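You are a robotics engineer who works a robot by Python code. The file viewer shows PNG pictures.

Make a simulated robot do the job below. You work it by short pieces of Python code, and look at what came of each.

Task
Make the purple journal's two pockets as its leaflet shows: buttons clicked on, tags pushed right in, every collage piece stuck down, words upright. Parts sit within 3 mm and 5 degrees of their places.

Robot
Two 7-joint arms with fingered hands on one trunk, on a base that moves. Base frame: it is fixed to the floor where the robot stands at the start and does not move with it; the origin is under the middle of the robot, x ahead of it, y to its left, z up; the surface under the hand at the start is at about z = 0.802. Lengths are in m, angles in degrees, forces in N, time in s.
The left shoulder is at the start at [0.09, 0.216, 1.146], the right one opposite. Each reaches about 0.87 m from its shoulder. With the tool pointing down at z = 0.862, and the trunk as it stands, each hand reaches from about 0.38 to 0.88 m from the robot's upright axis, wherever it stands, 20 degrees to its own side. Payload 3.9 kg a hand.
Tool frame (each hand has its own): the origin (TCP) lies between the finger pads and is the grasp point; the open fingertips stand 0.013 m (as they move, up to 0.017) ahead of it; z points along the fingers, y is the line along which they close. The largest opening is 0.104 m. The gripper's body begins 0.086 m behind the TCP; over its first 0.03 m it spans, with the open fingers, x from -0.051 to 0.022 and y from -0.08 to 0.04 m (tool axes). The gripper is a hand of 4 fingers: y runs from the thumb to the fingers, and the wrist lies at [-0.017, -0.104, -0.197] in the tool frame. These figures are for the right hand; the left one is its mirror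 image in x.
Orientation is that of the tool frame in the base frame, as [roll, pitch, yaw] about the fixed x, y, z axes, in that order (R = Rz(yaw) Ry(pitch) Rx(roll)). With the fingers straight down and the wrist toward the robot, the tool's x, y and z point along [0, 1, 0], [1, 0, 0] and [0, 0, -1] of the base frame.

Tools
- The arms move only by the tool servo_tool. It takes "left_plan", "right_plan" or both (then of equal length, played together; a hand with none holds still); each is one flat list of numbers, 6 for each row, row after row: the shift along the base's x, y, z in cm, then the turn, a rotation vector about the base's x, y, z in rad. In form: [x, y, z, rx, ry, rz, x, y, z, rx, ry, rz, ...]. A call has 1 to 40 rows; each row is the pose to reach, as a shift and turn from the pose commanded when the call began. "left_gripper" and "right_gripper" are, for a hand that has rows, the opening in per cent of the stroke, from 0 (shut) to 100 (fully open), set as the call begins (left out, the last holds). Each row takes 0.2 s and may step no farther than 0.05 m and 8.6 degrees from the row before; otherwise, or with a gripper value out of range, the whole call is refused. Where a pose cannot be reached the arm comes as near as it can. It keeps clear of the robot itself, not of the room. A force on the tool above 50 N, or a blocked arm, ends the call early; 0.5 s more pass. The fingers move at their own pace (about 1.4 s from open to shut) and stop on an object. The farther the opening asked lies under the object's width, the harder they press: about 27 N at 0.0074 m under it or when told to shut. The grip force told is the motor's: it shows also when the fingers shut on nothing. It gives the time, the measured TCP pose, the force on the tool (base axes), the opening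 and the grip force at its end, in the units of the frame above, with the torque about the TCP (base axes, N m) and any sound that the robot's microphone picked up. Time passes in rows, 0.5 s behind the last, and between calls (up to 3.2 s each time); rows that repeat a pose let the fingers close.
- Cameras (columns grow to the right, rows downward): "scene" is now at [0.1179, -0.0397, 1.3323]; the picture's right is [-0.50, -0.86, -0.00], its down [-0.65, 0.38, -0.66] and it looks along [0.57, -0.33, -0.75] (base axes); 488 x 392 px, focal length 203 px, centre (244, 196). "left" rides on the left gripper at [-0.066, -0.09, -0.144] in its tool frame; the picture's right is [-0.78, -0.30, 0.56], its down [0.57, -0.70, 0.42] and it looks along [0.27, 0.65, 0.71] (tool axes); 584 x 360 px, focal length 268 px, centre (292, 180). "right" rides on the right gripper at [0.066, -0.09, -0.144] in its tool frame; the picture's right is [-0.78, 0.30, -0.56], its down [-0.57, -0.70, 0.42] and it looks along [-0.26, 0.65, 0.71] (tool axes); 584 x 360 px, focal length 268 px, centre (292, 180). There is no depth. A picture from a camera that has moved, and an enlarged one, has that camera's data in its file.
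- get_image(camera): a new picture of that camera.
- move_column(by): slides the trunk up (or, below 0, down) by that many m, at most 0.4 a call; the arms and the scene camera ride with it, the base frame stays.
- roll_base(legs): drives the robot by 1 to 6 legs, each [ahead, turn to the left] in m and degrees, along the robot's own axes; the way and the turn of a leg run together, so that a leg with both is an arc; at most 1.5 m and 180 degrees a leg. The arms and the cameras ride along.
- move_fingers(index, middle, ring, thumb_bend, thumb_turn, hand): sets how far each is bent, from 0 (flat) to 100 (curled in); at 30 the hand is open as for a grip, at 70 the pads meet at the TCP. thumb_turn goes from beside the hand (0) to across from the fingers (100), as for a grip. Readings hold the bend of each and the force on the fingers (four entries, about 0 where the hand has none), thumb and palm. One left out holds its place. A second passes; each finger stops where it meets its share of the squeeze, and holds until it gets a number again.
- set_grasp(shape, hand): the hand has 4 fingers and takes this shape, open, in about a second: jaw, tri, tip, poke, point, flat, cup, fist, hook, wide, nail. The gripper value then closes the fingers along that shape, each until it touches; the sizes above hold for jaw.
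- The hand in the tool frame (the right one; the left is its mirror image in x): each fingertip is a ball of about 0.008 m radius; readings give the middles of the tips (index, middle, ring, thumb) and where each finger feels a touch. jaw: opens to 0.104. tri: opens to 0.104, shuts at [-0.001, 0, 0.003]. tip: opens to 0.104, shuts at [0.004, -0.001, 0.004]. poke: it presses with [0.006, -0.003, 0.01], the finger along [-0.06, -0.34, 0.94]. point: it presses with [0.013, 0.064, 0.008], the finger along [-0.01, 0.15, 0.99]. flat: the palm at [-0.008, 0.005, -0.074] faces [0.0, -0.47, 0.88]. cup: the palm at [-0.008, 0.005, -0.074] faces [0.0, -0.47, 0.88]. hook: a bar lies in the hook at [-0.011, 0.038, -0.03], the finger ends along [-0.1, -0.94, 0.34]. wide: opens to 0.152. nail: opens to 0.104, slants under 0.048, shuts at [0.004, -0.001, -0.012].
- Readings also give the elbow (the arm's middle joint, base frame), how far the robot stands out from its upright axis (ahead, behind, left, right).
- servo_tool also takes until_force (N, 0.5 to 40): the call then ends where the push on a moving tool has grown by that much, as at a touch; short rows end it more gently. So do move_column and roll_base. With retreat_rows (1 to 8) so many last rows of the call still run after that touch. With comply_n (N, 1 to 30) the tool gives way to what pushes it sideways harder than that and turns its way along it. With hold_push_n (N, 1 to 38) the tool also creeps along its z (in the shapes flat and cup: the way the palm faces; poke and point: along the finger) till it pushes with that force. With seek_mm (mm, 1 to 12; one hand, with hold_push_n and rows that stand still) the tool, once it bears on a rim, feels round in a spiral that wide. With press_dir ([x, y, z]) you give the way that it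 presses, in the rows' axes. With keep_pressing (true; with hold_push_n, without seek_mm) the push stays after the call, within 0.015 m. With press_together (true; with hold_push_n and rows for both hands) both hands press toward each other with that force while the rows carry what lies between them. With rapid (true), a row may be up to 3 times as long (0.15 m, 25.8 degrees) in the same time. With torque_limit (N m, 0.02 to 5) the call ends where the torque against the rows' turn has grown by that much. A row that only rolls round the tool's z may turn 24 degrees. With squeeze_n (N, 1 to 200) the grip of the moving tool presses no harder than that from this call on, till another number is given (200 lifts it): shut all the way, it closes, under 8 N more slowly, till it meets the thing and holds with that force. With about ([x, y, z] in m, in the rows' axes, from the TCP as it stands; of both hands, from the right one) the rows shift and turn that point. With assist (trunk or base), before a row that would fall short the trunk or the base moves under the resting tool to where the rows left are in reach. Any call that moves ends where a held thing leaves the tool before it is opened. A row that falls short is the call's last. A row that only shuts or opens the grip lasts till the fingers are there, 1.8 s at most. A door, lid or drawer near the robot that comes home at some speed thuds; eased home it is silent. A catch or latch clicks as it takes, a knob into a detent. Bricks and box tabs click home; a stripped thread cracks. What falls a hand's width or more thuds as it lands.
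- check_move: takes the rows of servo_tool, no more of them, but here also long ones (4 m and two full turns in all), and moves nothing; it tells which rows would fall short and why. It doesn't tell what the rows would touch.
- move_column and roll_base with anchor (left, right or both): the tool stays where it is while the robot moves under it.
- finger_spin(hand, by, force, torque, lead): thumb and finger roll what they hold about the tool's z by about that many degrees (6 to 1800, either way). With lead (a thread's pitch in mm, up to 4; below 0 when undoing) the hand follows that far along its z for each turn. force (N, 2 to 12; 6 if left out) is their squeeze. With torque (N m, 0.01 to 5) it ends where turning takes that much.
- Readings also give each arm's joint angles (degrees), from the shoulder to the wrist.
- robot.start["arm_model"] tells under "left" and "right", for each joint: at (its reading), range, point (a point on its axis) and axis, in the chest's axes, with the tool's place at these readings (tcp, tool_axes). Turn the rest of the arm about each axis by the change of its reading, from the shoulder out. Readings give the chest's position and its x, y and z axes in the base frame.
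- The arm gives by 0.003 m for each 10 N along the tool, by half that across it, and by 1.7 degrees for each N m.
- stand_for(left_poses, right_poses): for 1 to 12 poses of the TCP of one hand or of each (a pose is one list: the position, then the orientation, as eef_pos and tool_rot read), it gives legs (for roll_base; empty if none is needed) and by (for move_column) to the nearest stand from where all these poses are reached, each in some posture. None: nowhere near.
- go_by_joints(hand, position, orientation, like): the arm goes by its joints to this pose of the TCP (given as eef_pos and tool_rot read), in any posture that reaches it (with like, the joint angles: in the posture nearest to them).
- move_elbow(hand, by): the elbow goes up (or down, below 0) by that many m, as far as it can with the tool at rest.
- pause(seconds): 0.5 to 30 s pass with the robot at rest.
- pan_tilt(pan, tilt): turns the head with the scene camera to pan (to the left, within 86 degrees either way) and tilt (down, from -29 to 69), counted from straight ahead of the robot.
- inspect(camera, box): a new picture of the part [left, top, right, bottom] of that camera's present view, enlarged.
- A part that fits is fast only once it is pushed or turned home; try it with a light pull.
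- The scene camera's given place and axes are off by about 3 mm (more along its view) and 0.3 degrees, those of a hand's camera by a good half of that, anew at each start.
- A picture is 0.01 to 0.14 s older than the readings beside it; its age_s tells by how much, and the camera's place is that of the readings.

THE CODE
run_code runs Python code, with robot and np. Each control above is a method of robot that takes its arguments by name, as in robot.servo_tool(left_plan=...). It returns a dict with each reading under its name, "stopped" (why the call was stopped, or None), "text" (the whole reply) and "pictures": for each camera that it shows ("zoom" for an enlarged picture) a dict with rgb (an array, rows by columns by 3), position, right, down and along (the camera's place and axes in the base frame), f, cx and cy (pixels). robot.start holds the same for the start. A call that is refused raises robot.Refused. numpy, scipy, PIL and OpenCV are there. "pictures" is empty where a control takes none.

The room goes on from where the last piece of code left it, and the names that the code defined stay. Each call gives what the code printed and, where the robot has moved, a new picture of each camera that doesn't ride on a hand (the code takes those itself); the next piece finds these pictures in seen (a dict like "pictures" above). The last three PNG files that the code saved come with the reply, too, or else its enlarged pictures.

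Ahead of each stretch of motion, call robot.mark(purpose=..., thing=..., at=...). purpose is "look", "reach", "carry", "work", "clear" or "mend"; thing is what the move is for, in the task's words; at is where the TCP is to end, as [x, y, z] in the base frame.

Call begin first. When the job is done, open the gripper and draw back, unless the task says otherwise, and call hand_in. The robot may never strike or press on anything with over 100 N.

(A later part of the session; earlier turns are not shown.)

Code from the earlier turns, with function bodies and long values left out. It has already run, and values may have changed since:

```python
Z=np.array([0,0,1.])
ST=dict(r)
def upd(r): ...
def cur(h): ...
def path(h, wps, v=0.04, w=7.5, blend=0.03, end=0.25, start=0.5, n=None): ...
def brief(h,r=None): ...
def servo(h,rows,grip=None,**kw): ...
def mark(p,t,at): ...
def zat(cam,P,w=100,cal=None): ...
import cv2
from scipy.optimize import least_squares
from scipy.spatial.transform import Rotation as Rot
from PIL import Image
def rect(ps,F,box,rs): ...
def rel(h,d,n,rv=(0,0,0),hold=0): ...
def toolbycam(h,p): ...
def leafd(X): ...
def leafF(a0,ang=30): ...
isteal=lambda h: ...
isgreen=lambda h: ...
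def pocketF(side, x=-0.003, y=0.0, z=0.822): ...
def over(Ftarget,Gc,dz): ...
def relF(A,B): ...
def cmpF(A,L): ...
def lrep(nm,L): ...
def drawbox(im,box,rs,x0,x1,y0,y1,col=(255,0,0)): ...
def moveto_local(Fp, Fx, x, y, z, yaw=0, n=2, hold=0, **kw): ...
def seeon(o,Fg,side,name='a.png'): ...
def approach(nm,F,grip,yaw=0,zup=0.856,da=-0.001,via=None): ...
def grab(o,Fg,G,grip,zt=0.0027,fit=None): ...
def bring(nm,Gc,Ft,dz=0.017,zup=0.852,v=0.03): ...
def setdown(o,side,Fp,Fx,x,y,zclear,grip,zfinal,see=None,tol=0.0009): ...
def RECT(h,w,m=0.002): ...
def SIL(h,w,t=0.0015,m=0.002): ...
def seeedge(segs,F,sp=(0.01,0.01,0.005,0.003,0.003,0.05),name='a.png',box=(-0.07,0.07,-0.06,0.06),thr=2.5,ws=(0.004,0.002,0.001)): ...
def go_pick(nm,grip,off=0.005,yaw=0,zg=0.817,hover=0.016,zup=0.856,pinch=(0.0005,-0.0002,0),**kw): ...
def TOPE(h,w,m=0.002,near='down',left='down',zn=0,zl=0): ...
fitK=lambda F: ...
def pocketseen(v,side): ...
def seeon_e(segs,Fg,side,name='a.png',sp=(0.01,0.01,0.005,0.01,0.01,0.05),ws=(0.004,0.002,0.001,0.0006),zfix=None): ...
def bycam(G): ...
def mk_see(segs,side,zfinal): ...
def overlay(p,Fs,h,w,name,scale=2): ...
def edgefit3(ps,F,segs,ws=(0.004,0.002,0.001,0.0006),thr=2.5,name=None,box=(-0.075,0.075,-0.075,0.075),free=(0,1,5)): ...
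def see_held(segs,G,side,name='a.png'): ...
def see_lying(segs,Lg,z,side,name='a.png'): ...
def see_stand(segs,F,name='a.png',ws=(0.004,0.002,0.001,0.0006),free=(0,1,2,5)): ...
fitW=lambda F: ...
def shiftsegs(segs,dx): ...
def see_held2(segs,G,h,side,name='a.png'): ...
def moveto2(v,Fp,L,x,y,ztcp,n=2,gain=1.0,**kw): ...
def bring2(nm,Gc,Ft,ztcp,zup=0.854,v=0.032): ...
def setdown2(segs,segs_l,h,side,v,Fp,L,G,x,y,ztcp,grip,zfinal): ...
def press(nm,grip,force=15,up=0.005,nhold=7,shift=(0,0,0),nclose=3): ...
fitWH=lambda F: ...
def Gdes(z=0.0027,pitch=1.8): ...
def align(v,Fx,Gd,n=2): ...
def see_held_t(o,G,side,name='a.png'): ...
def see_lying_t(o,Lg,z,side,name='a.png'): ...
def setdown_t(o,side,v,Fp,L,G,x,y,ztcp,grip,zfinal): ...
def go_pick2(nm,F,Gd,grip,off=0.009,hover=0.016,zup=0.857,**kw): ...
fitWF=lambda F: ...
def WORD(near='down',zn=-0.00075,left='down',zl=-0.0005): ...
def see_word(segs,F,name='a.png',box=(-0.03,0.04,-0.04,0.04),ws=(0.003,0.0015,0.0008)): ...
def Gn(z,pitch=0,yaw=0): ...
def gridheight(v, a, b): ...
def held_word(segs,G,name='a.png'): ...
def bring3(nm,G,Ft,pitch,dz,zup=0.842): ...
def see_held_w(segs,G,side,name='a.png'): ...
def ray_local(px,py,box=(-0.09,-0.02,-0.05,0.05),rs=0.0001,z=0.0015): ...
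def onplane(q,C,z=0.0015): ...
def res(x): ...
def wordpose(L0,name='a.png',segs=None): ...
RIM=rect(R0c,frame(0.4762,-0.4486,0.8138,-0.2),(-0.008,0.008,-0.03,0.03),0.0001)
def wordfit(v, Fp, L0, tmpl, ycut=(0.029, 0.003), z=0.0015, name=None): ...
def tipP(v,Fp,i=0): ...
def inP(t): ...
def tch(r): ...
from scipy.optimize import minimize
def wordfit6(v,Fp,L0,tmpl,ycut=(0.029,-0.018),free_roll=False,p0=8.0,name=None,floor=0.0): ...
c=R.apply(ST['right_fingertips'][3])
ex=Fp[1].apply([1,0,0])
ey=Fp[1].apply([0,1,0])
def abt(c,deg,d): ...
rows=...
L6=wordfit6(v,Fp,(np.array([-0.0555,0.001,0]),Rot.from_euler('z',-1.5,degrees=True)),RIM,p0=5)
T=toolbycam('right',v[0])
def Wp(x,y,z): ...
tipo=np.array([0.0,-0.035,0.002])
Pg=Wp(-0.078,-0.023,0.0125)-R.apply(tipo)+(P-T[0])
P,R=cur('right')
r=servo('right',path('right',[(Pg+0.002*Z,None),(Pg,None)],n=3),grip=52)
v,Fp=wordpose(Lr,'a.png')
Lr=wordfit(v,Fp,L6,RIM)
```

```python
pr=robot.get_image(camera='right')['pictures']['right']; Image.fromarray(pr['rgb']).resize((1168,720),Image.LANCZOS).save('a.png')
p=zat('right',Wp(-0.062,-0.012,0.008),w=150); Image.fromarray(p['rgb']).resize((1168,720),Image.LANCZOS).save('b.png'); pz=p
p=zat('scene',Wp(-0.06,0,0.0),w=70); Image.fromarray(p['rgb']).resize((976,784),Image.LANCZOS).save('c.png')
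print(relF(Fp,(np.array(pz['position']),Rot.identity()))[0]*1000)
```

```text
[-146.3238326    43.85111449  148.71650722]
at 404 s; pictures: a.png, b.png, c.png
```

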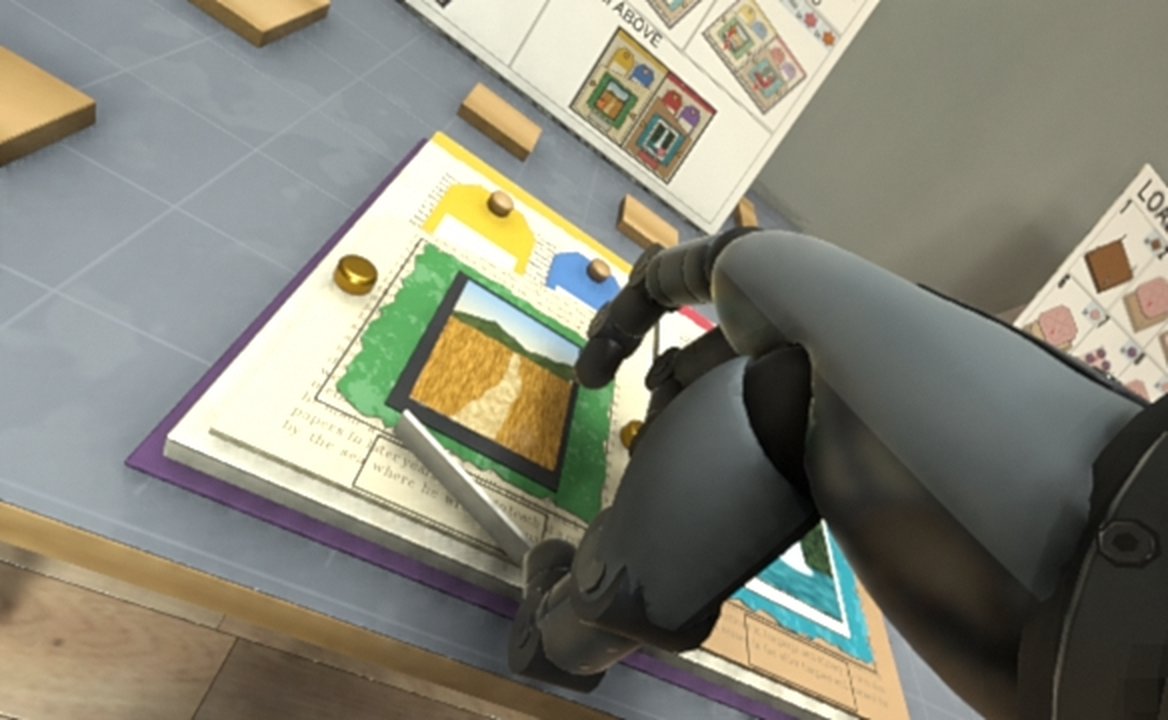

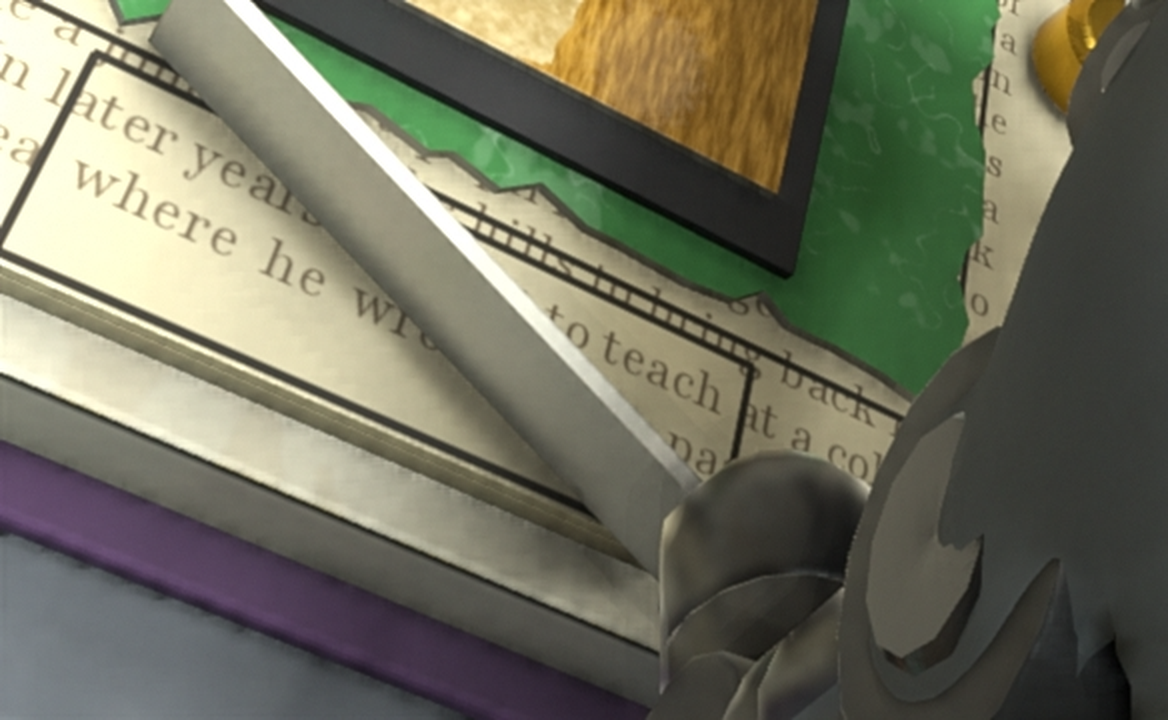

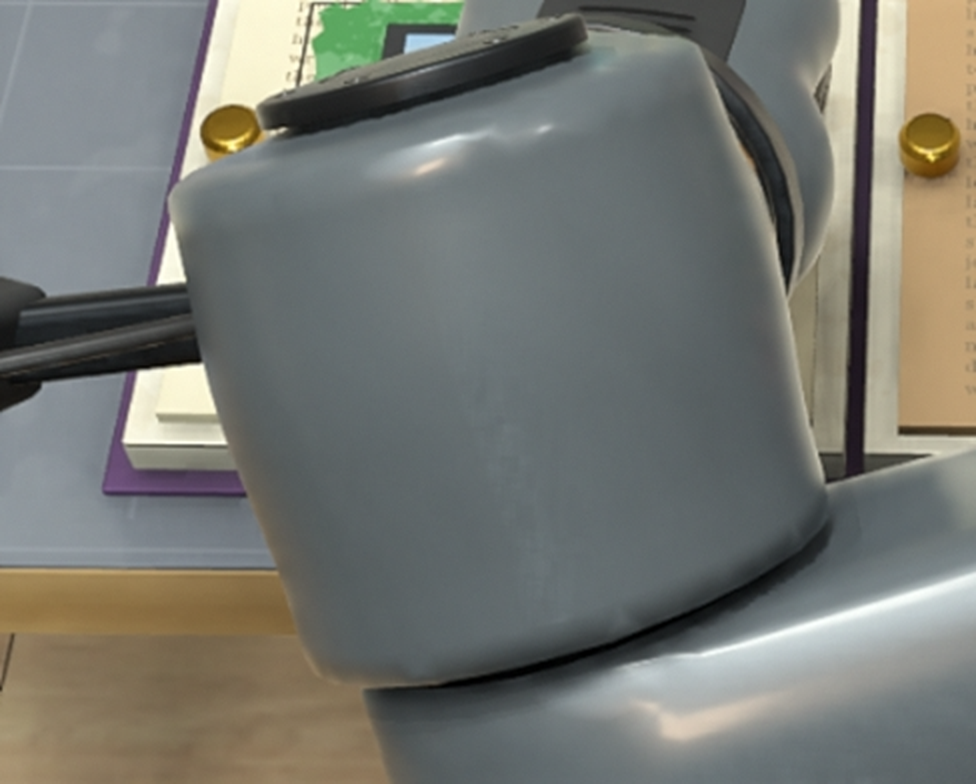

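```python
cam=relF(Fp,(np.array(v[0]['position']),Rot.identity()))[0]
def pxp(Q,z=0.0015):
    Q=np.atleast_2d(Q); k=(cam[2]-z)/(cam[2]-Q[:,2]); S_=cam+(Q-cam)*k[:,None]
    return np.c_[(0.05-S_[:,1])/0.0001,(-0.02-S_[:,0])/0.0001]
def dl(a,b,q):
    d=(b-a)/np.linalg.norm(b-a); return (q-a)@np.array([-d[1],d[0]])
def mkL(p): return (p[:3]/1000,Rot.from_euler('xyz',p[3:],degrees=True))
cor=np.array([[0.008,0.03,-0.0015],[-0.008,0.03,-0.0015],[-0.008,0.03,0],[0.008,-0.03,-0.0015],[-0.008,-0.03,-0.0015],[-0.008,-0.03,0]])
def resL(p):
    L=mkL(p); Q=L[0]+L[1].apply(cor); u=pxp(Q)
    return np.r_[u[0]-[222.5,286],u[1]-[225,205.5],u[2]-[232,189],dl(u[0],u[3],np.array([750,525.])),dl(u[1],u[4],np.array([765,448.])),dl(u[2],u[5],np.array([775,434.])),Q[0,2]*1e4]
for p0 in ([-64,0,8,0,65,-25],[-64,0,8,0,100,-25]):
    o=least_squares(resL,np.array(p0,float)); Ls=mkL(o.x); print(np.round(o.x,1),np.round(o.fun,1)); print(np.round((Ls[0]+Ls[1].apply(cor))*1000,1))
print(ST['right_fingertips'])
```

```text
[-60.3   0.4   8.3  -1.1  77.7 -25.5] [-0.2  0.4  0.   0.2  0.1 -0.6  0.4 -1.1  0.7 -0. ]
[[-47.6  27.6  -0. ]
 [-50.7  29.1  15.6]
 [-49.4  28.5  16. ]
 [-72.5 -27.    0.2]
 [-75.5 -25.6  15.9]
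 [-74.2 -26.2  16.2]]
[-60.3   0.4   8.3  -1.1  77.7 -25.5] [-0.2  0.4  0.   0.2  0.1 -0.6  0.4 -1.1  0.7 -0. ]
[[-47.6  27.6  -0. ]
 [-50.7  29.1  15.6]
 [-49.4  28.5  16. ]
 [-72.5 -27.    0.2]
 [-75.5 -25.6  15.9]
 [-74.2 -26.2  16.2]]
[[0.0103, 0.0338, -0.0072], [-0.0108, -0.004, -0.0463], [-0.0306, -0.0075, -0.0536], [-0.0006, -0.0359, -0.0092]]
at 404 s; pictures: none, as the robot has not moved
```

```python
P,R=cur('right'); c0=np.array([-75.5,-25.6,15.9])
cs_=np.array([[-77.0,-24.3,15.2],[-78.8,-23.0,14.2],[-80.6,-21.8,12.6],[-81.2,-21.4,10.6],[-80.4,-21.8,8.6]])
rows=np.c_[Fp[1].apply(cs_-c0)/10,np.zeros((len(cs_),3))]; mark('mend','roam',P+rows[-1,:3]/100)
r=servo('right',rows)
v,Fp=wordpose(Lr,'a.png'); tch(r)
```

```text
right t 405.1 abz [ 412.3 -158.8  834.4] tilt [-8.9  1.2] yaw -5.9 F [-1.2 -0.1 -0.1] gap 0.0545 grip 0.0 ff [0.1, 0.0, 0.0, 0.0, 0.0, 0.0] stopped None
   tips [[10.3, 33.8, -7.2], [-10.8, -4.0, -46.3], [-30.6, -7.5, -53.6], [-0.6, -35.9, -9.2]] bend [55.0, 93.0, 95.0, 40.0, 100.0] q [65, 29, -88, 120, 19, -99, 112] elbow [ 0.31 -0.52  1.03]
   | right joints allow a turn about the tool's z of: [60.0, -100.0]
  n [144] rms 0.089 x [ 0.77 -0.55  0.63] [-0.04 -0.02  0.22]
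tips [[-16.6, -16.7, 25.2], [-86.5, -20.5, 16.2]] TCP [-49.7 -23.4  12.6]
[]
at 406 s; pictures: scene, a.png
```

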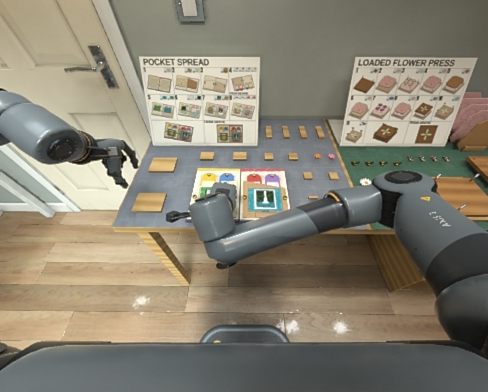

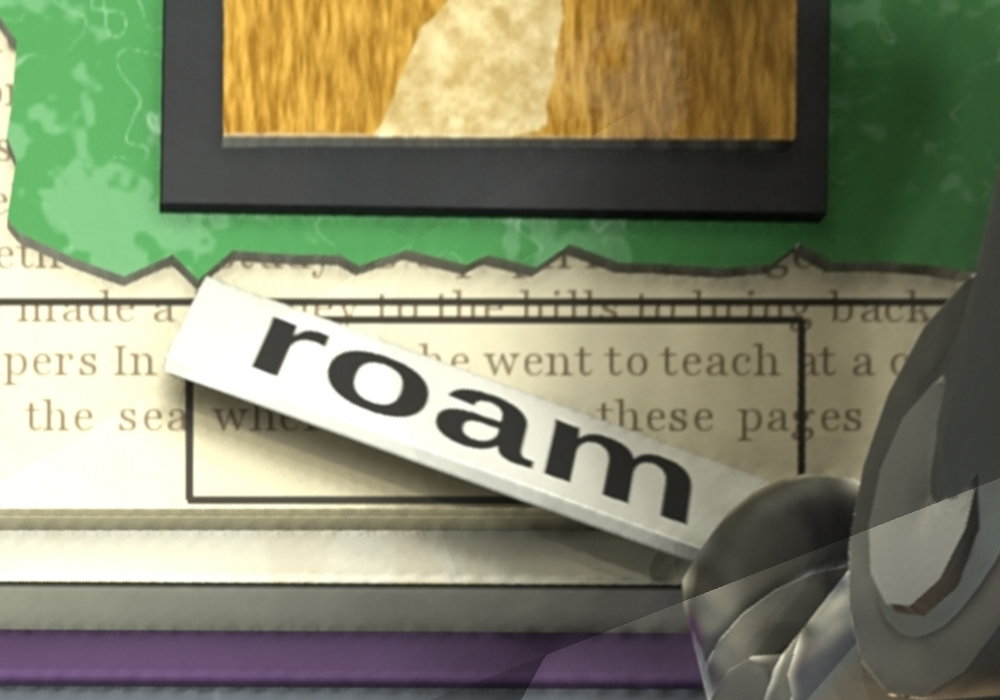

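```python
L6=wordfit6(v,Fp,(np.array([-0.0645,0.0035,0]),Rot.from_euler('z',-20,degrees=True)),RIM,p0=27,name='a.png')
def corners(L): print(np.round((L[0]+L[1].apply([[0.008,0.03,-0.0015],[0.008,-0.03,-0.0015],[-0.008,-0.03,-0.0015],[-0.008,0.03,-0.0015]]))*1000,1).tolist())
corners(L6)
```

```text
ncc 0.988 word [-64.33   3.59   5.17] [  0.    28.79 -20.  ]
[[-48.2, 29.6, 0.0], [-68.7, -26.8, 0.0], [-81.9, -22.0, 7.7], [-61.3, 34.4, 7.7]]
at 406 s; pictures: a.png
```

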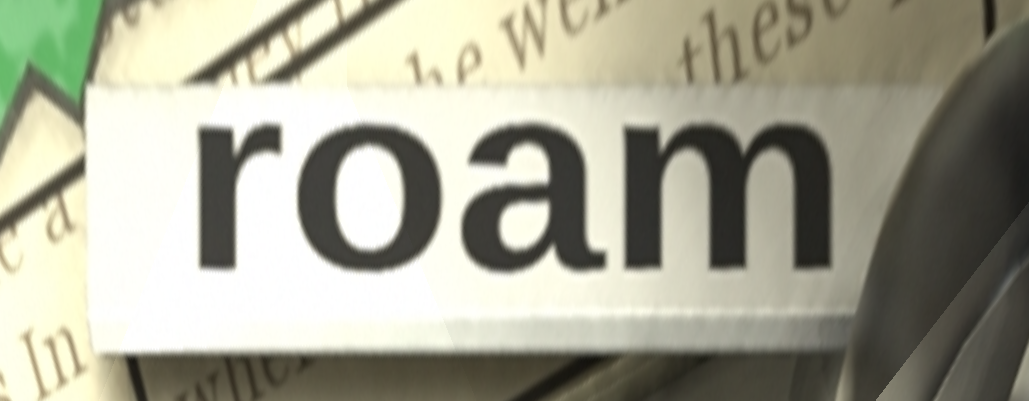

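```python
P,R=cur('right'); c0=np.array([-81.9,-22.0,7.7])
cs_=np.array([[-80.6,-23.4,6.0],[-78.8,-25.4,3.4],[-77.5,-26.6,0.8],[-77.6,-26.8,-1.2],[-80.5,-26.4,-1.6],[-85.0,-25.5,-1.4]])
rows=np.c_[Fp[1].apply(cs_-c0)/10,np.zeros((len(cs_),3))]; mark('mend','roam',P+rows[-1,:3]/100)
r=servo('right',rows)
v,Fp=wordpose(Lr,'a.png'); tch(r)
L6=wordfit6(v,Fp,(np.array([-0.0627,0.0015,0]),Rot.from_euler('z',-13,degrees=True)),RIM,p0=1); corners(L6)
```

```text
right t 407.3 abz [ 409.4 -161.2  822.5] tilt [-8.9  1.3] yaw -5.9 F [ 0.4 -0.2 -0.1] gap 0.0536 grip 0.1 ff [0.0, 0.1, 0.0, 0.0, 0.3, 0.0] stopped None
   tips [[10.3, 33.8, -7.2], [-10.8, -4.0, -46.3], [-30.6, -7.5, -53.6], [1.3, -36.0, -9.5]] bend [55.0, 93.0, 95.0, 40.0, 100.0] q [64, 30, -89, 120, 18, -98, 112] elbow [ 0.3  -0.52  1.02]
   | right joints allow a turn about the tool's z of: [60.0, -100.0]
  n [146] rms 0.082 x [ 1.74 -0.93 -0.07] [-0.03  0.02  0.09]
tips [[-18.7, -20.3, 16.1], [-88.5, -22.3, 7.4]] TCP [-51.7 -27.1   3.5]
['right_touch: [-, -, -, [0.0005, -0.0323, -0.0018]]']
ncc 0.988 word [-66.16   1.12   1.88] [  0.    -2.76 -20.07]
[[-48.3, 26.5, 0.8], [-68.9, -29.8, 0.8], [-83.9, -24.3, 0.0], [-63.3, 32.0, 0.0]]
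at 407 s; pictures: scene, a.png
```

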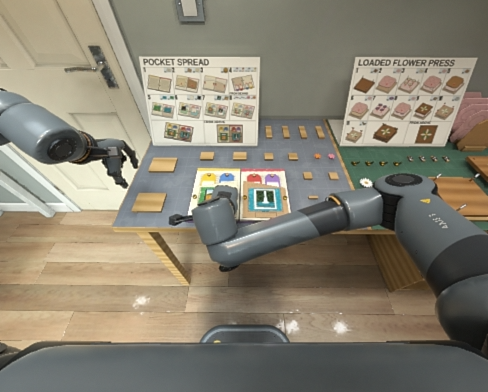

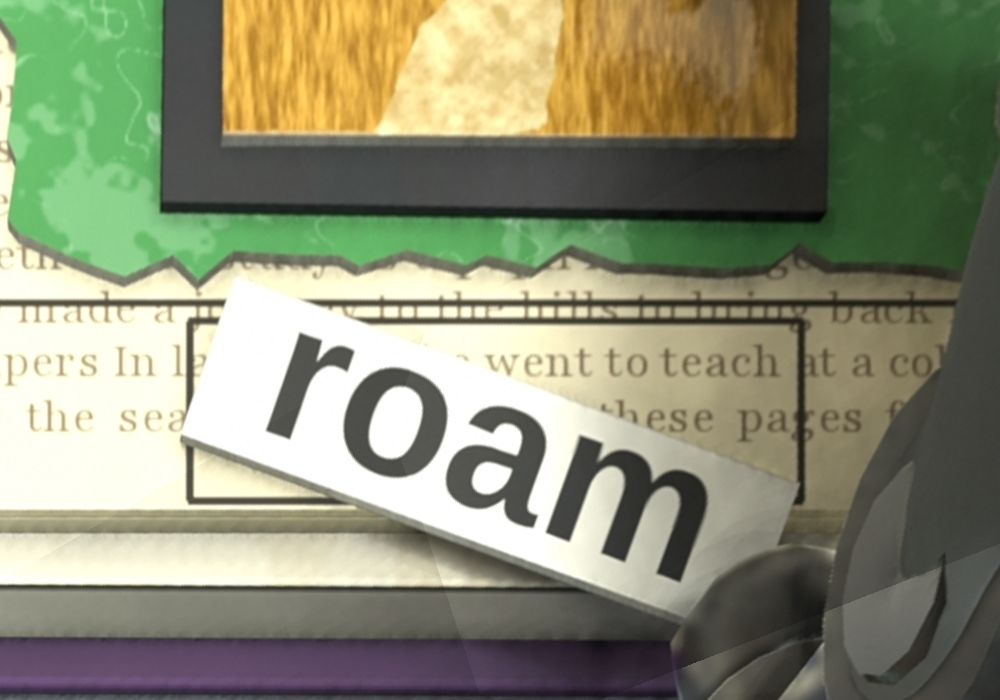

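```python
def wordfree(v,Fp,L0,tmpl,ycut=(0.029,-0.018),name=None):
    c0=int((0.03-ycut[0])/0.0001); c1=int((0.03-ycut[1])/0.0001)
    hp=lambda a:a-cv2.GaussianBlur(a,(0,0),20)
    t=hp(tmpl[8:-8,c0:c1].mean(2).astype(np.float32)); t/=np.linalg.norm(t)
    cam=relF(Fp,(np.array(v[0]['position']),Rot.identity()))[0]; ray=(cam-L0[0])/(cam-L0[0])[2]
    def mk(p): return (L0[0]+np.array([p[0],p[1],0])/1000+ray*p[2]/1000,Rot.from_euler('xyz',L0[1].as_euler('xyz',degrees=True)+p[3:],degrees=True))
    def res(p):
        im=hp(rect(v,cmpF(Fp,mk(p)),(-0.008,0.008,-0.03,0.03),0.0001)[8:8+t.shape[0],c0:c1].mean(2).astype(np.float32))
        return (cv2.GaussianBlur(im/np.linalg.norm(im)-t,(0,0),1.5))[::2,::2].ravel()
    p=np.zeros(6); st=np.array([0.1,0.1,0.4,0.5,0.7,0.2])
    for it in range(8):
        r0=res(p); J=np.stack([(res(p+np.eye(6)[i]*st[i])-res(p-np.eye(6)[i]*st[i]))/(2*st[i]) for i in range(6)],1); p=p-np.linalg.lstsq(J,r0,rcond=None)[0]
    L=mk(p); print('res %.4f'%np.linalg.norm(res(p)),end=' '); lrep('word',L); return L
Lf=wordfree(v,Fp,L6,RIM); corners(Lf)
p=zat('right',Wp(-0.072,-0.012,0.002),w=110); Image.fromarray(p['rgb']).resize((1168,720),Image.LANCZOS).save('b.png')
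```

```text
res 0.0486 word [-65.99   1.03   1.62] [  1.04  -3.11 -19.42]
[[-48.4, 26.7, 1.1], [-68.3, -29.9, 0.0], [-83.4, -24.6, -0.9], [-63.5, 32.0, 0.2]]
at 407 s; pictures: b.png
```

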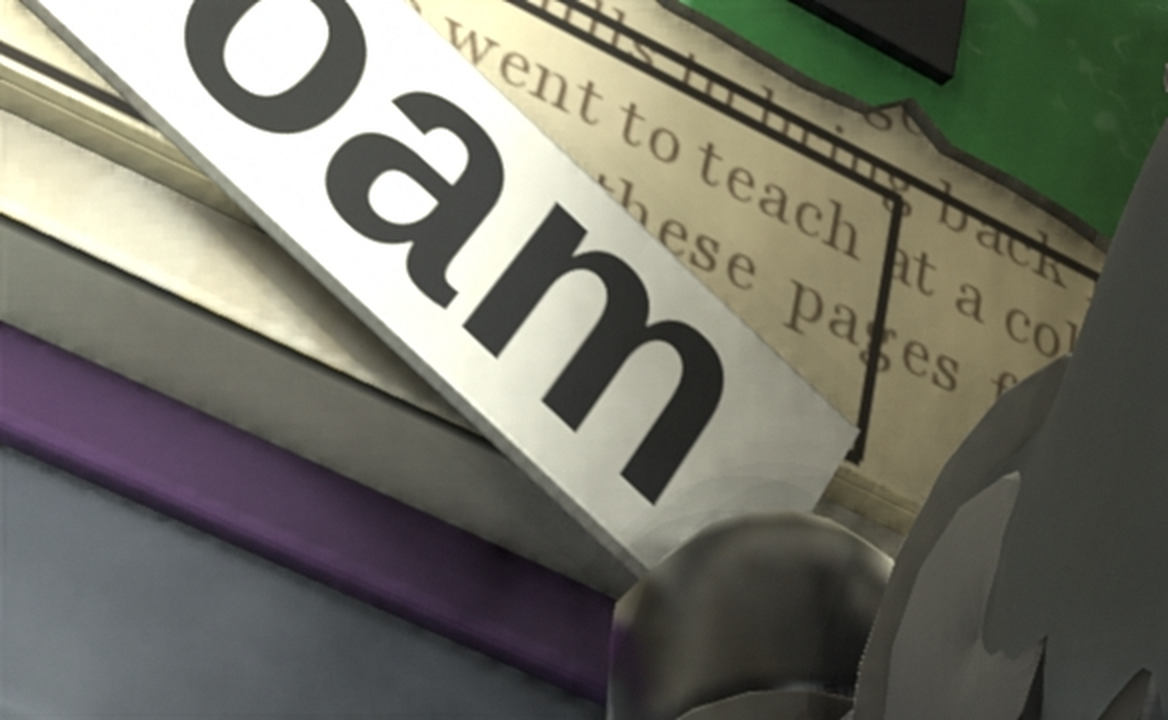

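```python
def thumb_to(v,xyz,tip_new,dpitch=0.0,dyaw=0.0):
    T=toolbycam('right',v[0]); Rd=Rot.from_rotvec(np.radians(dyaw)*Z)*Rot.from_rotvec(np.radians(dpitch)*ey)
    return Wp(*(np.array(xyz)/1000))-(Rd*T[1]).apply(np.array(tip_new)/1000)-T[0],Rd.as_rotvec()
d,rv=thumb_to(v,(-79.6,-26.0,8.8),(1.0,-26.7,-11.6),dpitch=-4); print(np.round(d*1000,1))
P,R=cur('right'); mark('mend','roam',P+d)
r=servo('right',rel('right',d,2,rv),grip=34,squeeze_n=200)
v,Fp=wordpose(Lr,'a.png'); tch(r)
L6=wordfit6(v,Fp,(np.array([-0.062,0.0,0]),Rot.from_euler('z',-10,degrees=True)),RIM,p0=1); corners(L6)
```

```text
[ 0.2 -2.5 -0.1]
right t 408.2 abz [ 411.2 -163.7  825.2] tilt [-12.6   1.4] yaw -5.7 F [0.1 0.3 0.7] gap 0.0411 grip 10.3 ff [0.0, 0.1, 0.0, 0.0, 0.0, 0.0] stopped None
   tips [[10.4, 26.4, -12.8], [-11.3, -2.9, -46.9], [-29.9, -6.8, -55.6], [1.1, -26.9, -12.6]] bend [67.0, 93.0, 95.0, 43.0, 100.0] q [64, 30, -91, 120, 13, -100, 114] elbow [ 0.3  -0.52  1.02]
   | right joints allow a turn about the tool's z of: [50.0, -180.0]
  n [126] rms 0.09 x [ 1.59  0.73 -0.08] [-0.01 -0.04  0.27]
tips [[-27.8, -21.9, 22.1], [-80.4, -25.7, 10.0]] TCP [-51.6 -29.4   3.5]
[]
ncc 0.930 word [-59.2    0.11   2.64] [ 0.    8.34 -6.36]
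[[-48.2, 29.1, 0.0], [-54.9, -30.6, 0.0], [-70.6, -28.8, 2.3], [-64.0, 30.8, 2.3]]
at 409 s; pictures: scene, a.png
```

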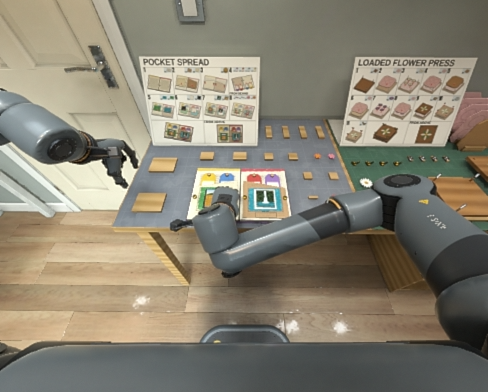

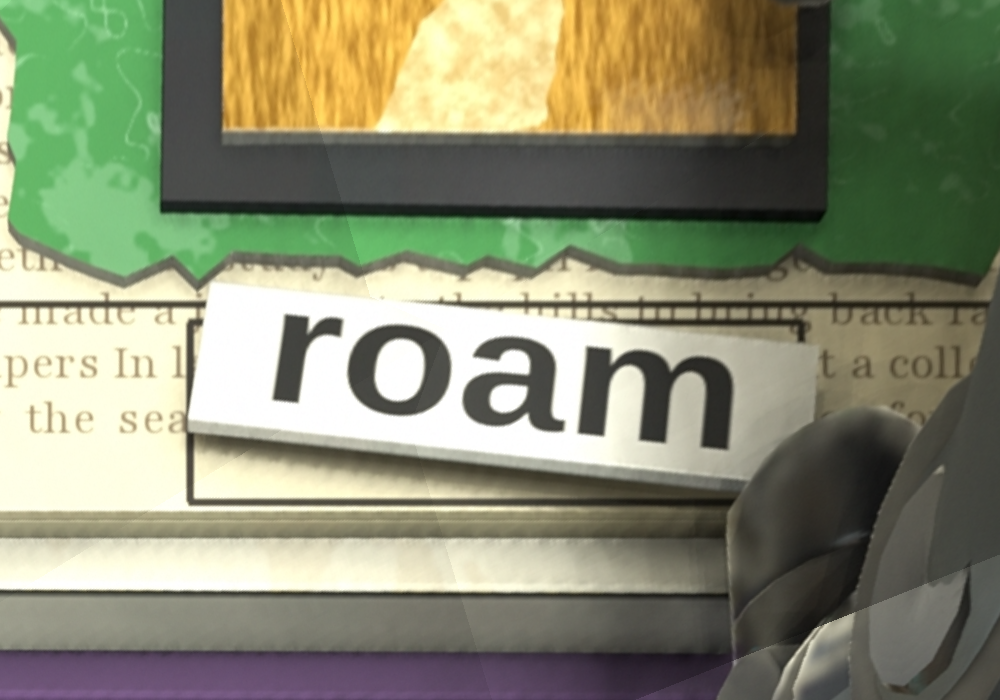

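```python
r=robot.get_image(camera='right'); print([k for k in r.keys()])
if 'right_fingertips' in r: upd(r); brief('right',r)
else: r=upd(robot.pause(seconds=0.5)); brief('right',r)
v,Fp=wordpose(Lr,'a.png'); L6=wordfit6(v,Fp,L6,RIM,p0=8); corners(L6); Lf=wordfree(v,Fp,L6,RIM); corners(Lf)
```

```text
['stopped', 'text', 'taken', 'pictures']
right t 409.5 abz [ 411.2 -163.6  825.3] tilt [-12.6   1.4] yaw -5.7 F [0.4 0.1 1.5] gap 0.0353 grip 0.0 ff [0.0, 0.0, 0.0, 0.0, 0.0, 0.0] stopped None
   tips [[8.9, 24.9, -12.0], [-11.3, -2.9, -46.9], [-28.8, -6.6, -53.5], [1.5, -25.9, -12.4]] bend [68.0, 93.0, 95.0, 48.0, 100.0] q [64, 30, -91, 120, 13, -100, 114] elbow [ 0.3  -0.52  1.02]
  n [125] rms 0.076 x [ 1.59  0.74 -0.08] [-0.   -0.04  0.27]
tips [[-29.2, -23.0, 21.0], [-79.3, -25.3, 10.1]] TCP [-51.6 -29.2   3.6]
ncc 0.937 word [-59.46   0.1    2.7 ] [ 0.    8.75 -6.81]
[[-48.3, 29.0, 0.0], [-55.4, -30.6, 0.0], [-71.1, -28.7, 2.4], [-64.0, 30.9, 2.4]]
res 0.0392 word [-60.48   0.52   3.94] [-2.52  8.86 -9.21]
[[-48.3, 28.8, -0.1], [-57.5, -30.4, 2.5], [-73.1, -27.9, 5.0], [-63.9, 31.4, 2.4]]
at 409 s; pictures: scene, a.png
```

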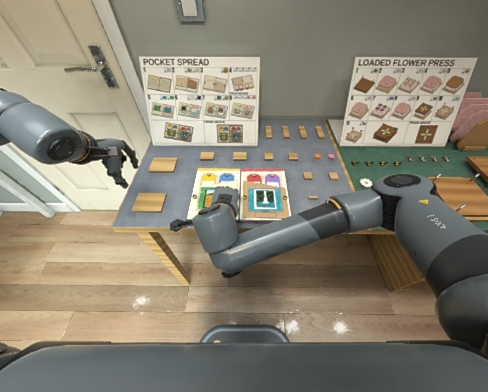

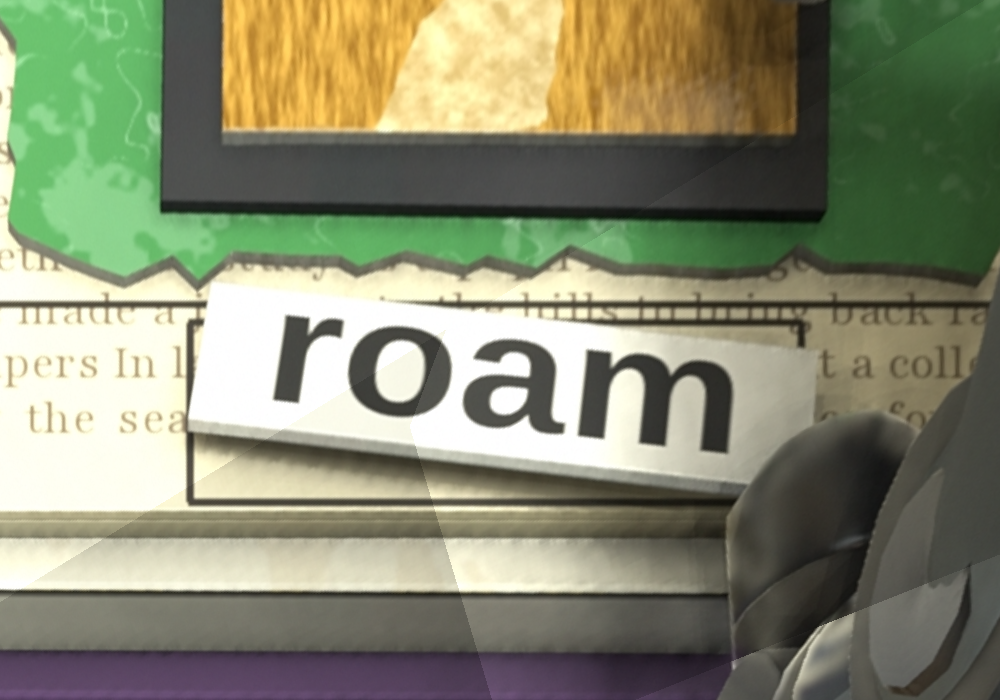

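```python
d,rv=thumb_to(v,(-71.3,-29.0,10.2),(1.0,-13.6,-13.3),dpitch=-4.5,dyaw=-6); print(np.round(d*1000,1))
P,R=cur('right'); mark('mend','roam',P+d)
r=servo('right',rel('right',d,1,rv,hold=3),grip=10)
v,Fp=wordpose(Lr,'a.png'); tch(r)
L6=wordfit6(v,Fp,(np.array([-0.0565,-0.001,0]),Rot.from_euler('z',0,degrees=True)),RIM,p0=10,ycut=(0.029,-0.012)); corners(L6); Lf=wordfree(v,Fp,L6,RIM,ycut=(0.029,-0.012)); corners(Lf)
```

```text
[-3.8 -3.2 -2.2]
right t 410.7 abz [ 407.9 -168.   821.6] tilt [-17.4   0.7] yaw -11.8 F [ 0.2 -0.3  1. ] gap 0.0118 grip 1.9 ff [0.0, 0.0, 0.1, 0.0, 0.1, 0.0] stopped None
   tips [[8.5, 11.8, -12.9], [-11.3, -2.9, -46.9], [-28.8, -6.6, -53.5], [0.3, -15.6, -13.4]] bend [74.0, 93.0, 95.0, 50.0, 100.0] q [63, 26, -94, 118, 10, -107, 120] elbow [ 0.3  -0.5   1.01]
   | right joints allow a turn about the tool's z of: [10.0, -180.0]
  n [132] rms 0.086 x [ 0.75 -1.86  1.28] [-0.01 -0.07  0.17]
tips [[-45.8, -26.7, 17.2], [-73.2, -29.3, 9.2]] TCP [-54.7 -32.9   1. ]
['right_mean force: [-0.09, 0.03, -0.21]']
ncc 0.996 word [-56.31  -2.26   3.49] [ 0.   14.76 -0.72]
[[-48.6, 27.6, 0.0], [-49.3, -32.3, 0.0], [-64.8, -32.2, 4.1], [-64.1, 27.8, 4.1]]
res 0.0324 word [-56.31  -2.26   3.48] [-0.12 14.78 -0.88]
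[[-48.5, 27.6, -0.1], [-49.4, -32.4, 0.1], [-64.9, -32.1, 4.1], [-64.0, 27.9, 4.0]]
at 411 s; pictures: scene, a.png
```

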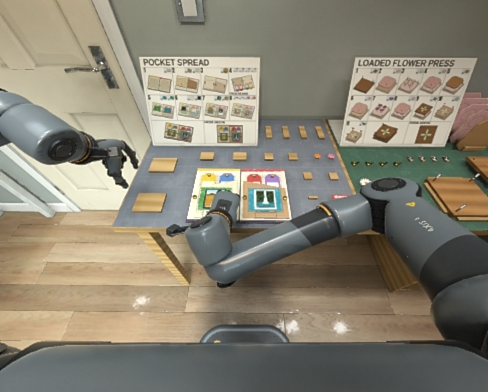

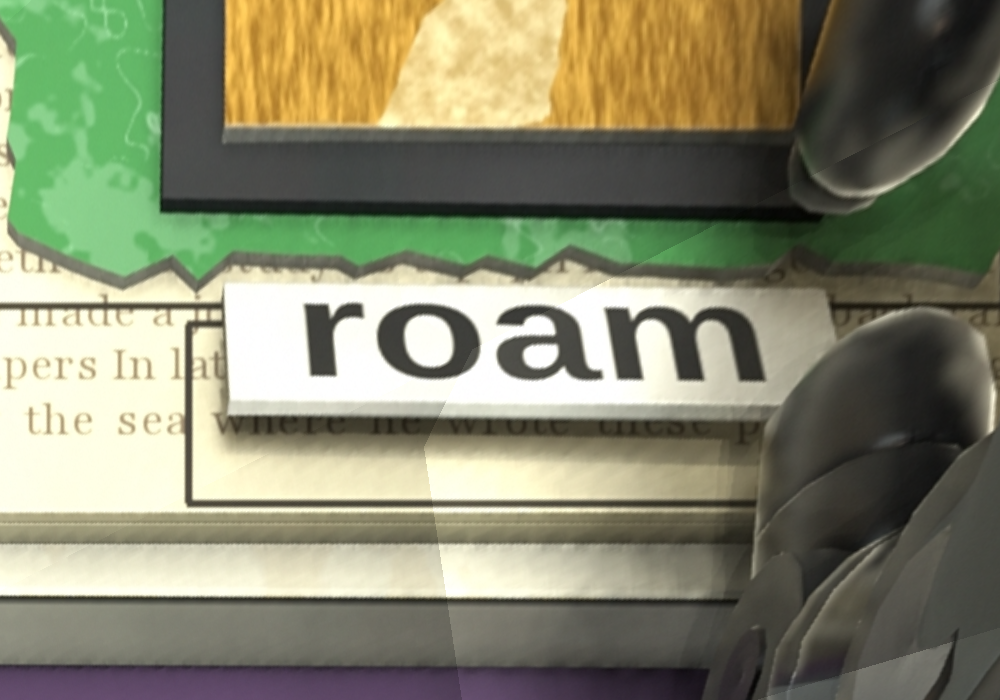

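```python
d,rv=thumb_to(v,(-72.6,-29.0,9.3),(0.3,-13.0,-13.4),dpitch=9); print(np.round(d*1000,1))
P,R=cur('right'); mark('mend','roam',P+d)
rows=rel('right',d,3,rv,hold=1); rows[0,:3]+=-0.15*ex; rows[1,:3]+=-0.08*ex
r=servo('right',rows,grip=5)
v,Fp=wordpose(Lr,'a.png'); tch(r)
L6=wordfit6(v,Fp,L6,RIM,p0=10,ycut=(0.029,-0.012)); corners(L6)
```

```text
[-3.3  1.3 -3.1]
right t 412.3 abz [ 404.5 -166.4  819.6] tilt [-8.3  0.1] yaw -11.8 F [-0.1  0.3  0.5] gap 0.005 grip 0.1 ff [0.1, 0.0, 0.0, 0.0, 0.2, 0.0] stopped None
   tips [[8.3, 8.6, -11.3], [-11.3, -2.9, -46.9], [-28.8, -6.6, -53.5], [0.4, -11.1, -13.1]] bend [75.0, 93.0, 95.0, 50.0, 100.0] q [62, 27, -88, 119, 18, -104, 116] elbow [ 0.3  -0.51  1.01]
   | right joints allow a turn about the tool's z of: [50.0, -100.0]
  n [136] rms 0.076 x [ 0.16 -0.54  0.54] [-0.06 -0.    0.16]
tips [[-50.1, -25.5, 10.6], [-71.0, -29.2, 9.5]] TCP [-58.5 -32.   -1.9]
[]
ncc 0.996 word [-55.74  -2.56   2.81] [ 0.    9.6  -2.91]
[[-46.6, 27.0, 0.0], [-49.6, -32.9, 0.0], [-65.4, -32.1, 2.7], [-62.3, 27.8, 2.7]]
at 412 s; pictures: scene, a.png
```

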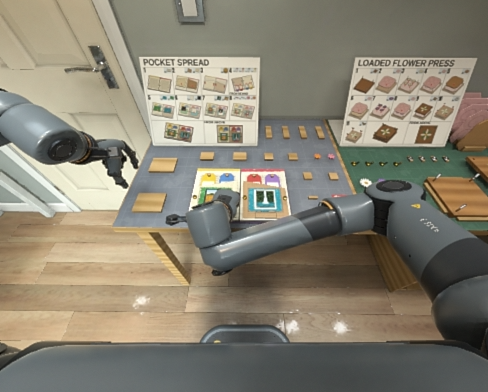

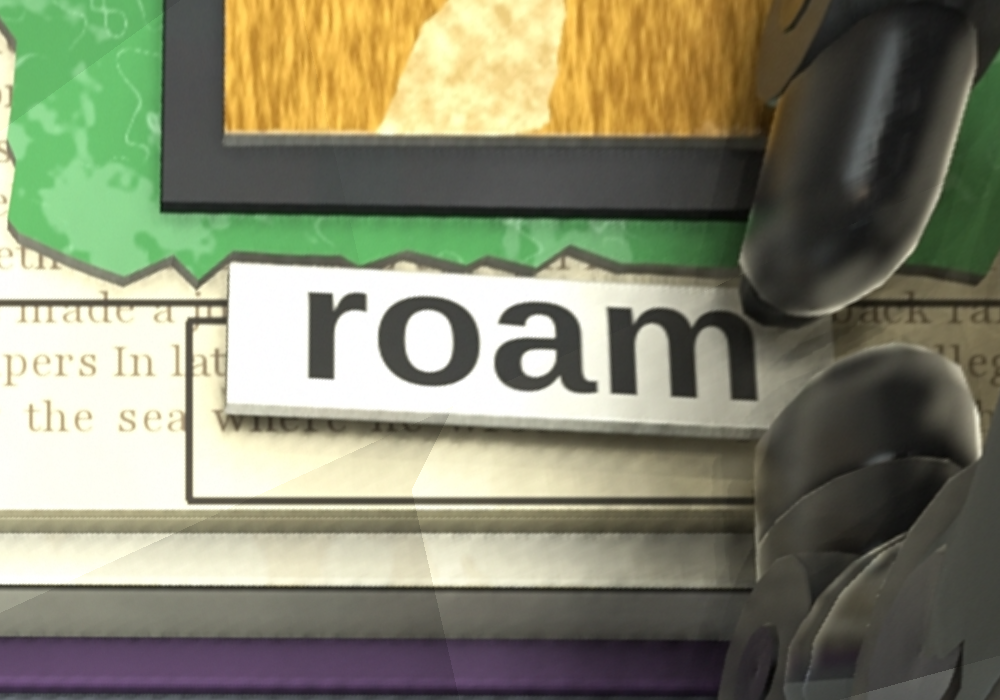

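```python
P,R=cur('right'); c=R.apply([0.0004,-0.008,-0.007]); mark('mend','roam',P)
r=servo('right',np.array([abt(c,1.8,np.zeros(3)),abt(c,3.2,np.zeros(3))]))
v,Fp=wordpose(Lr,'a.png'); tch(r)
L6=wordfit6(v,Fp,L6,RIM,p0=9,ycut=(0.029,-0.012)); corners(L6)
```

```text
right t 413.2 abz [ 404.7 -166.7  819.1] tilt [-5.2 -0.3] yaw -11.8 F [ 0.5 -0.1 -0.4] gap 0.0052 grip 0.0 ff [0.0, 0.0, 0.0, 0.1, 0.1, 0.0] stopped None
   tips [[8.3, 8.6, -11.3], [-11.3, -2.9, -46.9], [-28.8, -6.6, -53.5], [0.1, -12.1, -12.3]] bend [75.0, 93.0, 95.0, 50.0, 100.0] q [61, 27, -86, 118, 22, -104, 114] elbow [ 0.3  -0.51  1.01]
   | right joints allow a turn about the tool's z of: [50.0, -100.0]
  n [142] rms 0.079 x [ 0.98  0.33 -0.65] [-0.01 -0.07  0.2 ]
tips [[-49.1, -25.8, 9.6], [-71.0, -29.7, 8.7]] TCP [-58.2 -32.4  -2.5]
[]
ncc 0.995 word [-55.49  -2.8    2.69] [ 0.    8.67 -2.46]
[[-46.5, 26.8, 0.0], [-49.1, -33.1, 0.0], [-64.9, -32.4, 2.4], [-62.3, 27.5, 2.4]]
at 413 s; pictures: scene, a.png
```

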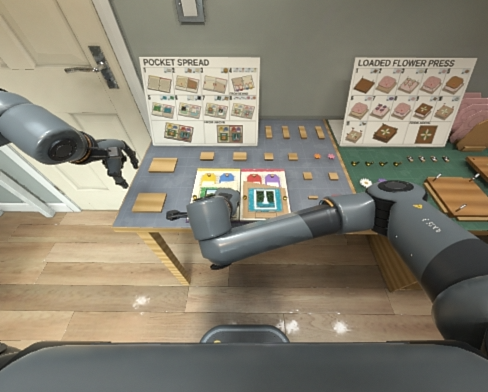

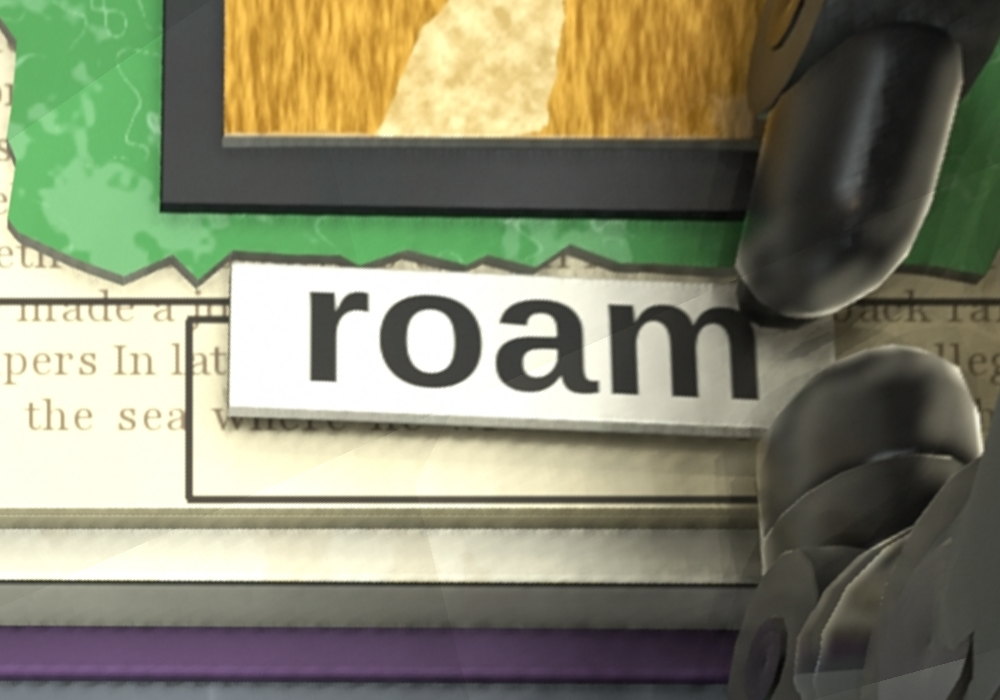

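```python
P,R=cur('right'); c=R.apply([0.0004,-0.008,-0.007]); mark('mend','roam',P-0.001*Z)
r=servo('right',np.array([abt(c,1.5,-0.0004*Z)]*3),hold_push_n=1,press_dir=[0,0,-1])
v,Fp=wordpose(Lr,'a.png'); tch(r)
L6=wordfit6(v,Fp,L6,RIM,p0=8,ycut=(0.029,-0.012)); corners(L6)
```

```text
right t 414.1 abz [ 403.7 -167.7  816.1] tilt [-3.9 -0.5] yaw -11.7 F [ 0.9 -0.4  0.7] gap 0.0052 grip 0.2 ff [0.7, 0.1, 0.1, 0.0, 0.5, 0.0] stopped None
   tips [[8.3, 8.6, -11.3], [-11.3, -2.9, -46.9], [-28.8, -6.6, -53.5], [0.1, -12.1, -12.3]] bend [75.0, 93.0, 95.0, 50.0, 100.0] q [61, 27, -85, 118, 23, -104, 113] elbow [ 0.3  -0.51  1.01]
   | right joints allow a turn about the tool's z of: [50.0, -100.0]
  n [143] rms 0.08 x [ 1.2  -1.67  0.87] [-0.08 -0.06  0.09]
tips [[-49.0, -25.9, 8.3], [-71.0, -29.8, 7.9]] TCP [-58.4 -32.4  -3.5]
['right_mean force: [-0.36, 0.04, 0.57]', 'right_touch: [[0.0121, 0.0031, -0.005], -, -, [0.0012, -0.0057, -0.0062]]']
ncc 0.993 word [-55.58  -2.91   2.2 ] [-0.    5.09 -2.55]
[[-46.4, 26.7, 0.0], [-49.1, -33.2, 0.0], [-65.0, -32.5, 1.4], [-62.3, 27.4, 1.4]]
at 414 s; pictures: scene, a.png
```

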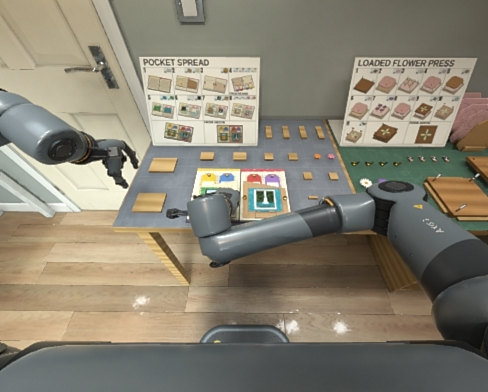

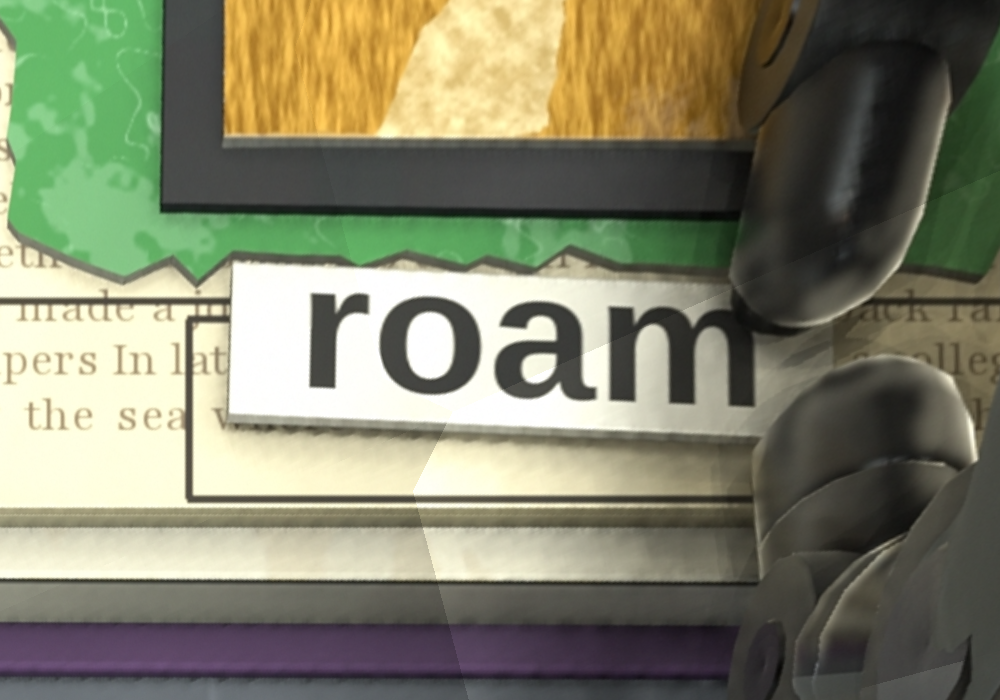

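```python
def carry_word(v,L,x=-0.060,y=0.0,gain=1.0,n=3,dz=0.0,**kw):
    T=toolbycam('right',v[0]); yaw=L[1].as_euler('xyz')[2]; Rd=Rot.from_rotvec(-yaw*gain*Z); C=Wp(*L[0]); Cn=Wp(x,y,L[0][2])
    d=Cn+Rd.apply(T[0]-C)-T[0]; d[2]=dz; print('d',np.round(d*1000,1)); mark('mend','roam',cur('right')[0]+d)
    return servo('right',rel('right',d,n,Rd.as_rotvec()),**kw)
r=carry_word(v,L6)
v,Fp=wordpose(Lr,'a.png'); tch(r)
L6=wordfit6(v,Fp,(np.array([-0.0595,-0.0005,0]),Rot.from_euler('z',-2,degrees=True)),RIM,p0=5,ycut=(0.029,-0.012)); corners(L6)
```

```text
d [-2.7  3.2  0. ]
right t 414.9 abz [ 399.9 -164.2  817.3] tilt [-3.8 -0.4] yaw -9.5 F [-0.2 -0.6  1. ] gap 0.0052 grip 0.0 ff [1.3, 0.1, 0.0, 0.0, 0.1, 0.0] stopped None
   tips [[8.0, 10.4, -12.1], [-11.3, -2.9, -46.9], [-28.8, -6.6, -53.5], [-0.4, -11.0, -13.3]] bend [74.0, 93.0, 95.0, 52.0, 100.0] q [61, 27, -86, 119, 22, -102, 112] elbow [ 0.3  -0.51  1.01]
   | right joints allow a turn about the tool's z of: [50.0, -100.0]
  n [134] rms 0.074 x [-0.28  1.27  0.2 ] [-0.03  0.02 -0.01]
tips [[-50.0, -24.0, 9.0], [-72.5, -28.9, 8.8]] TCP [-60.7 -30.4  -3.7]
['right_touch: [[0.0108, 0.0048, -0.0049], -, -, -]']
ncc 0.320 word [-60.34  -2.55   2.08] [ 0.   -4.19 -2.03]
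[[-51.2, 27.1, 1.2], [-53.3, -32.8, 1.2], [-69.3, -32.3, 0.0], [-67.1, 27.7, 0.0]]
at 415 s; pictures: scene, a.png
```

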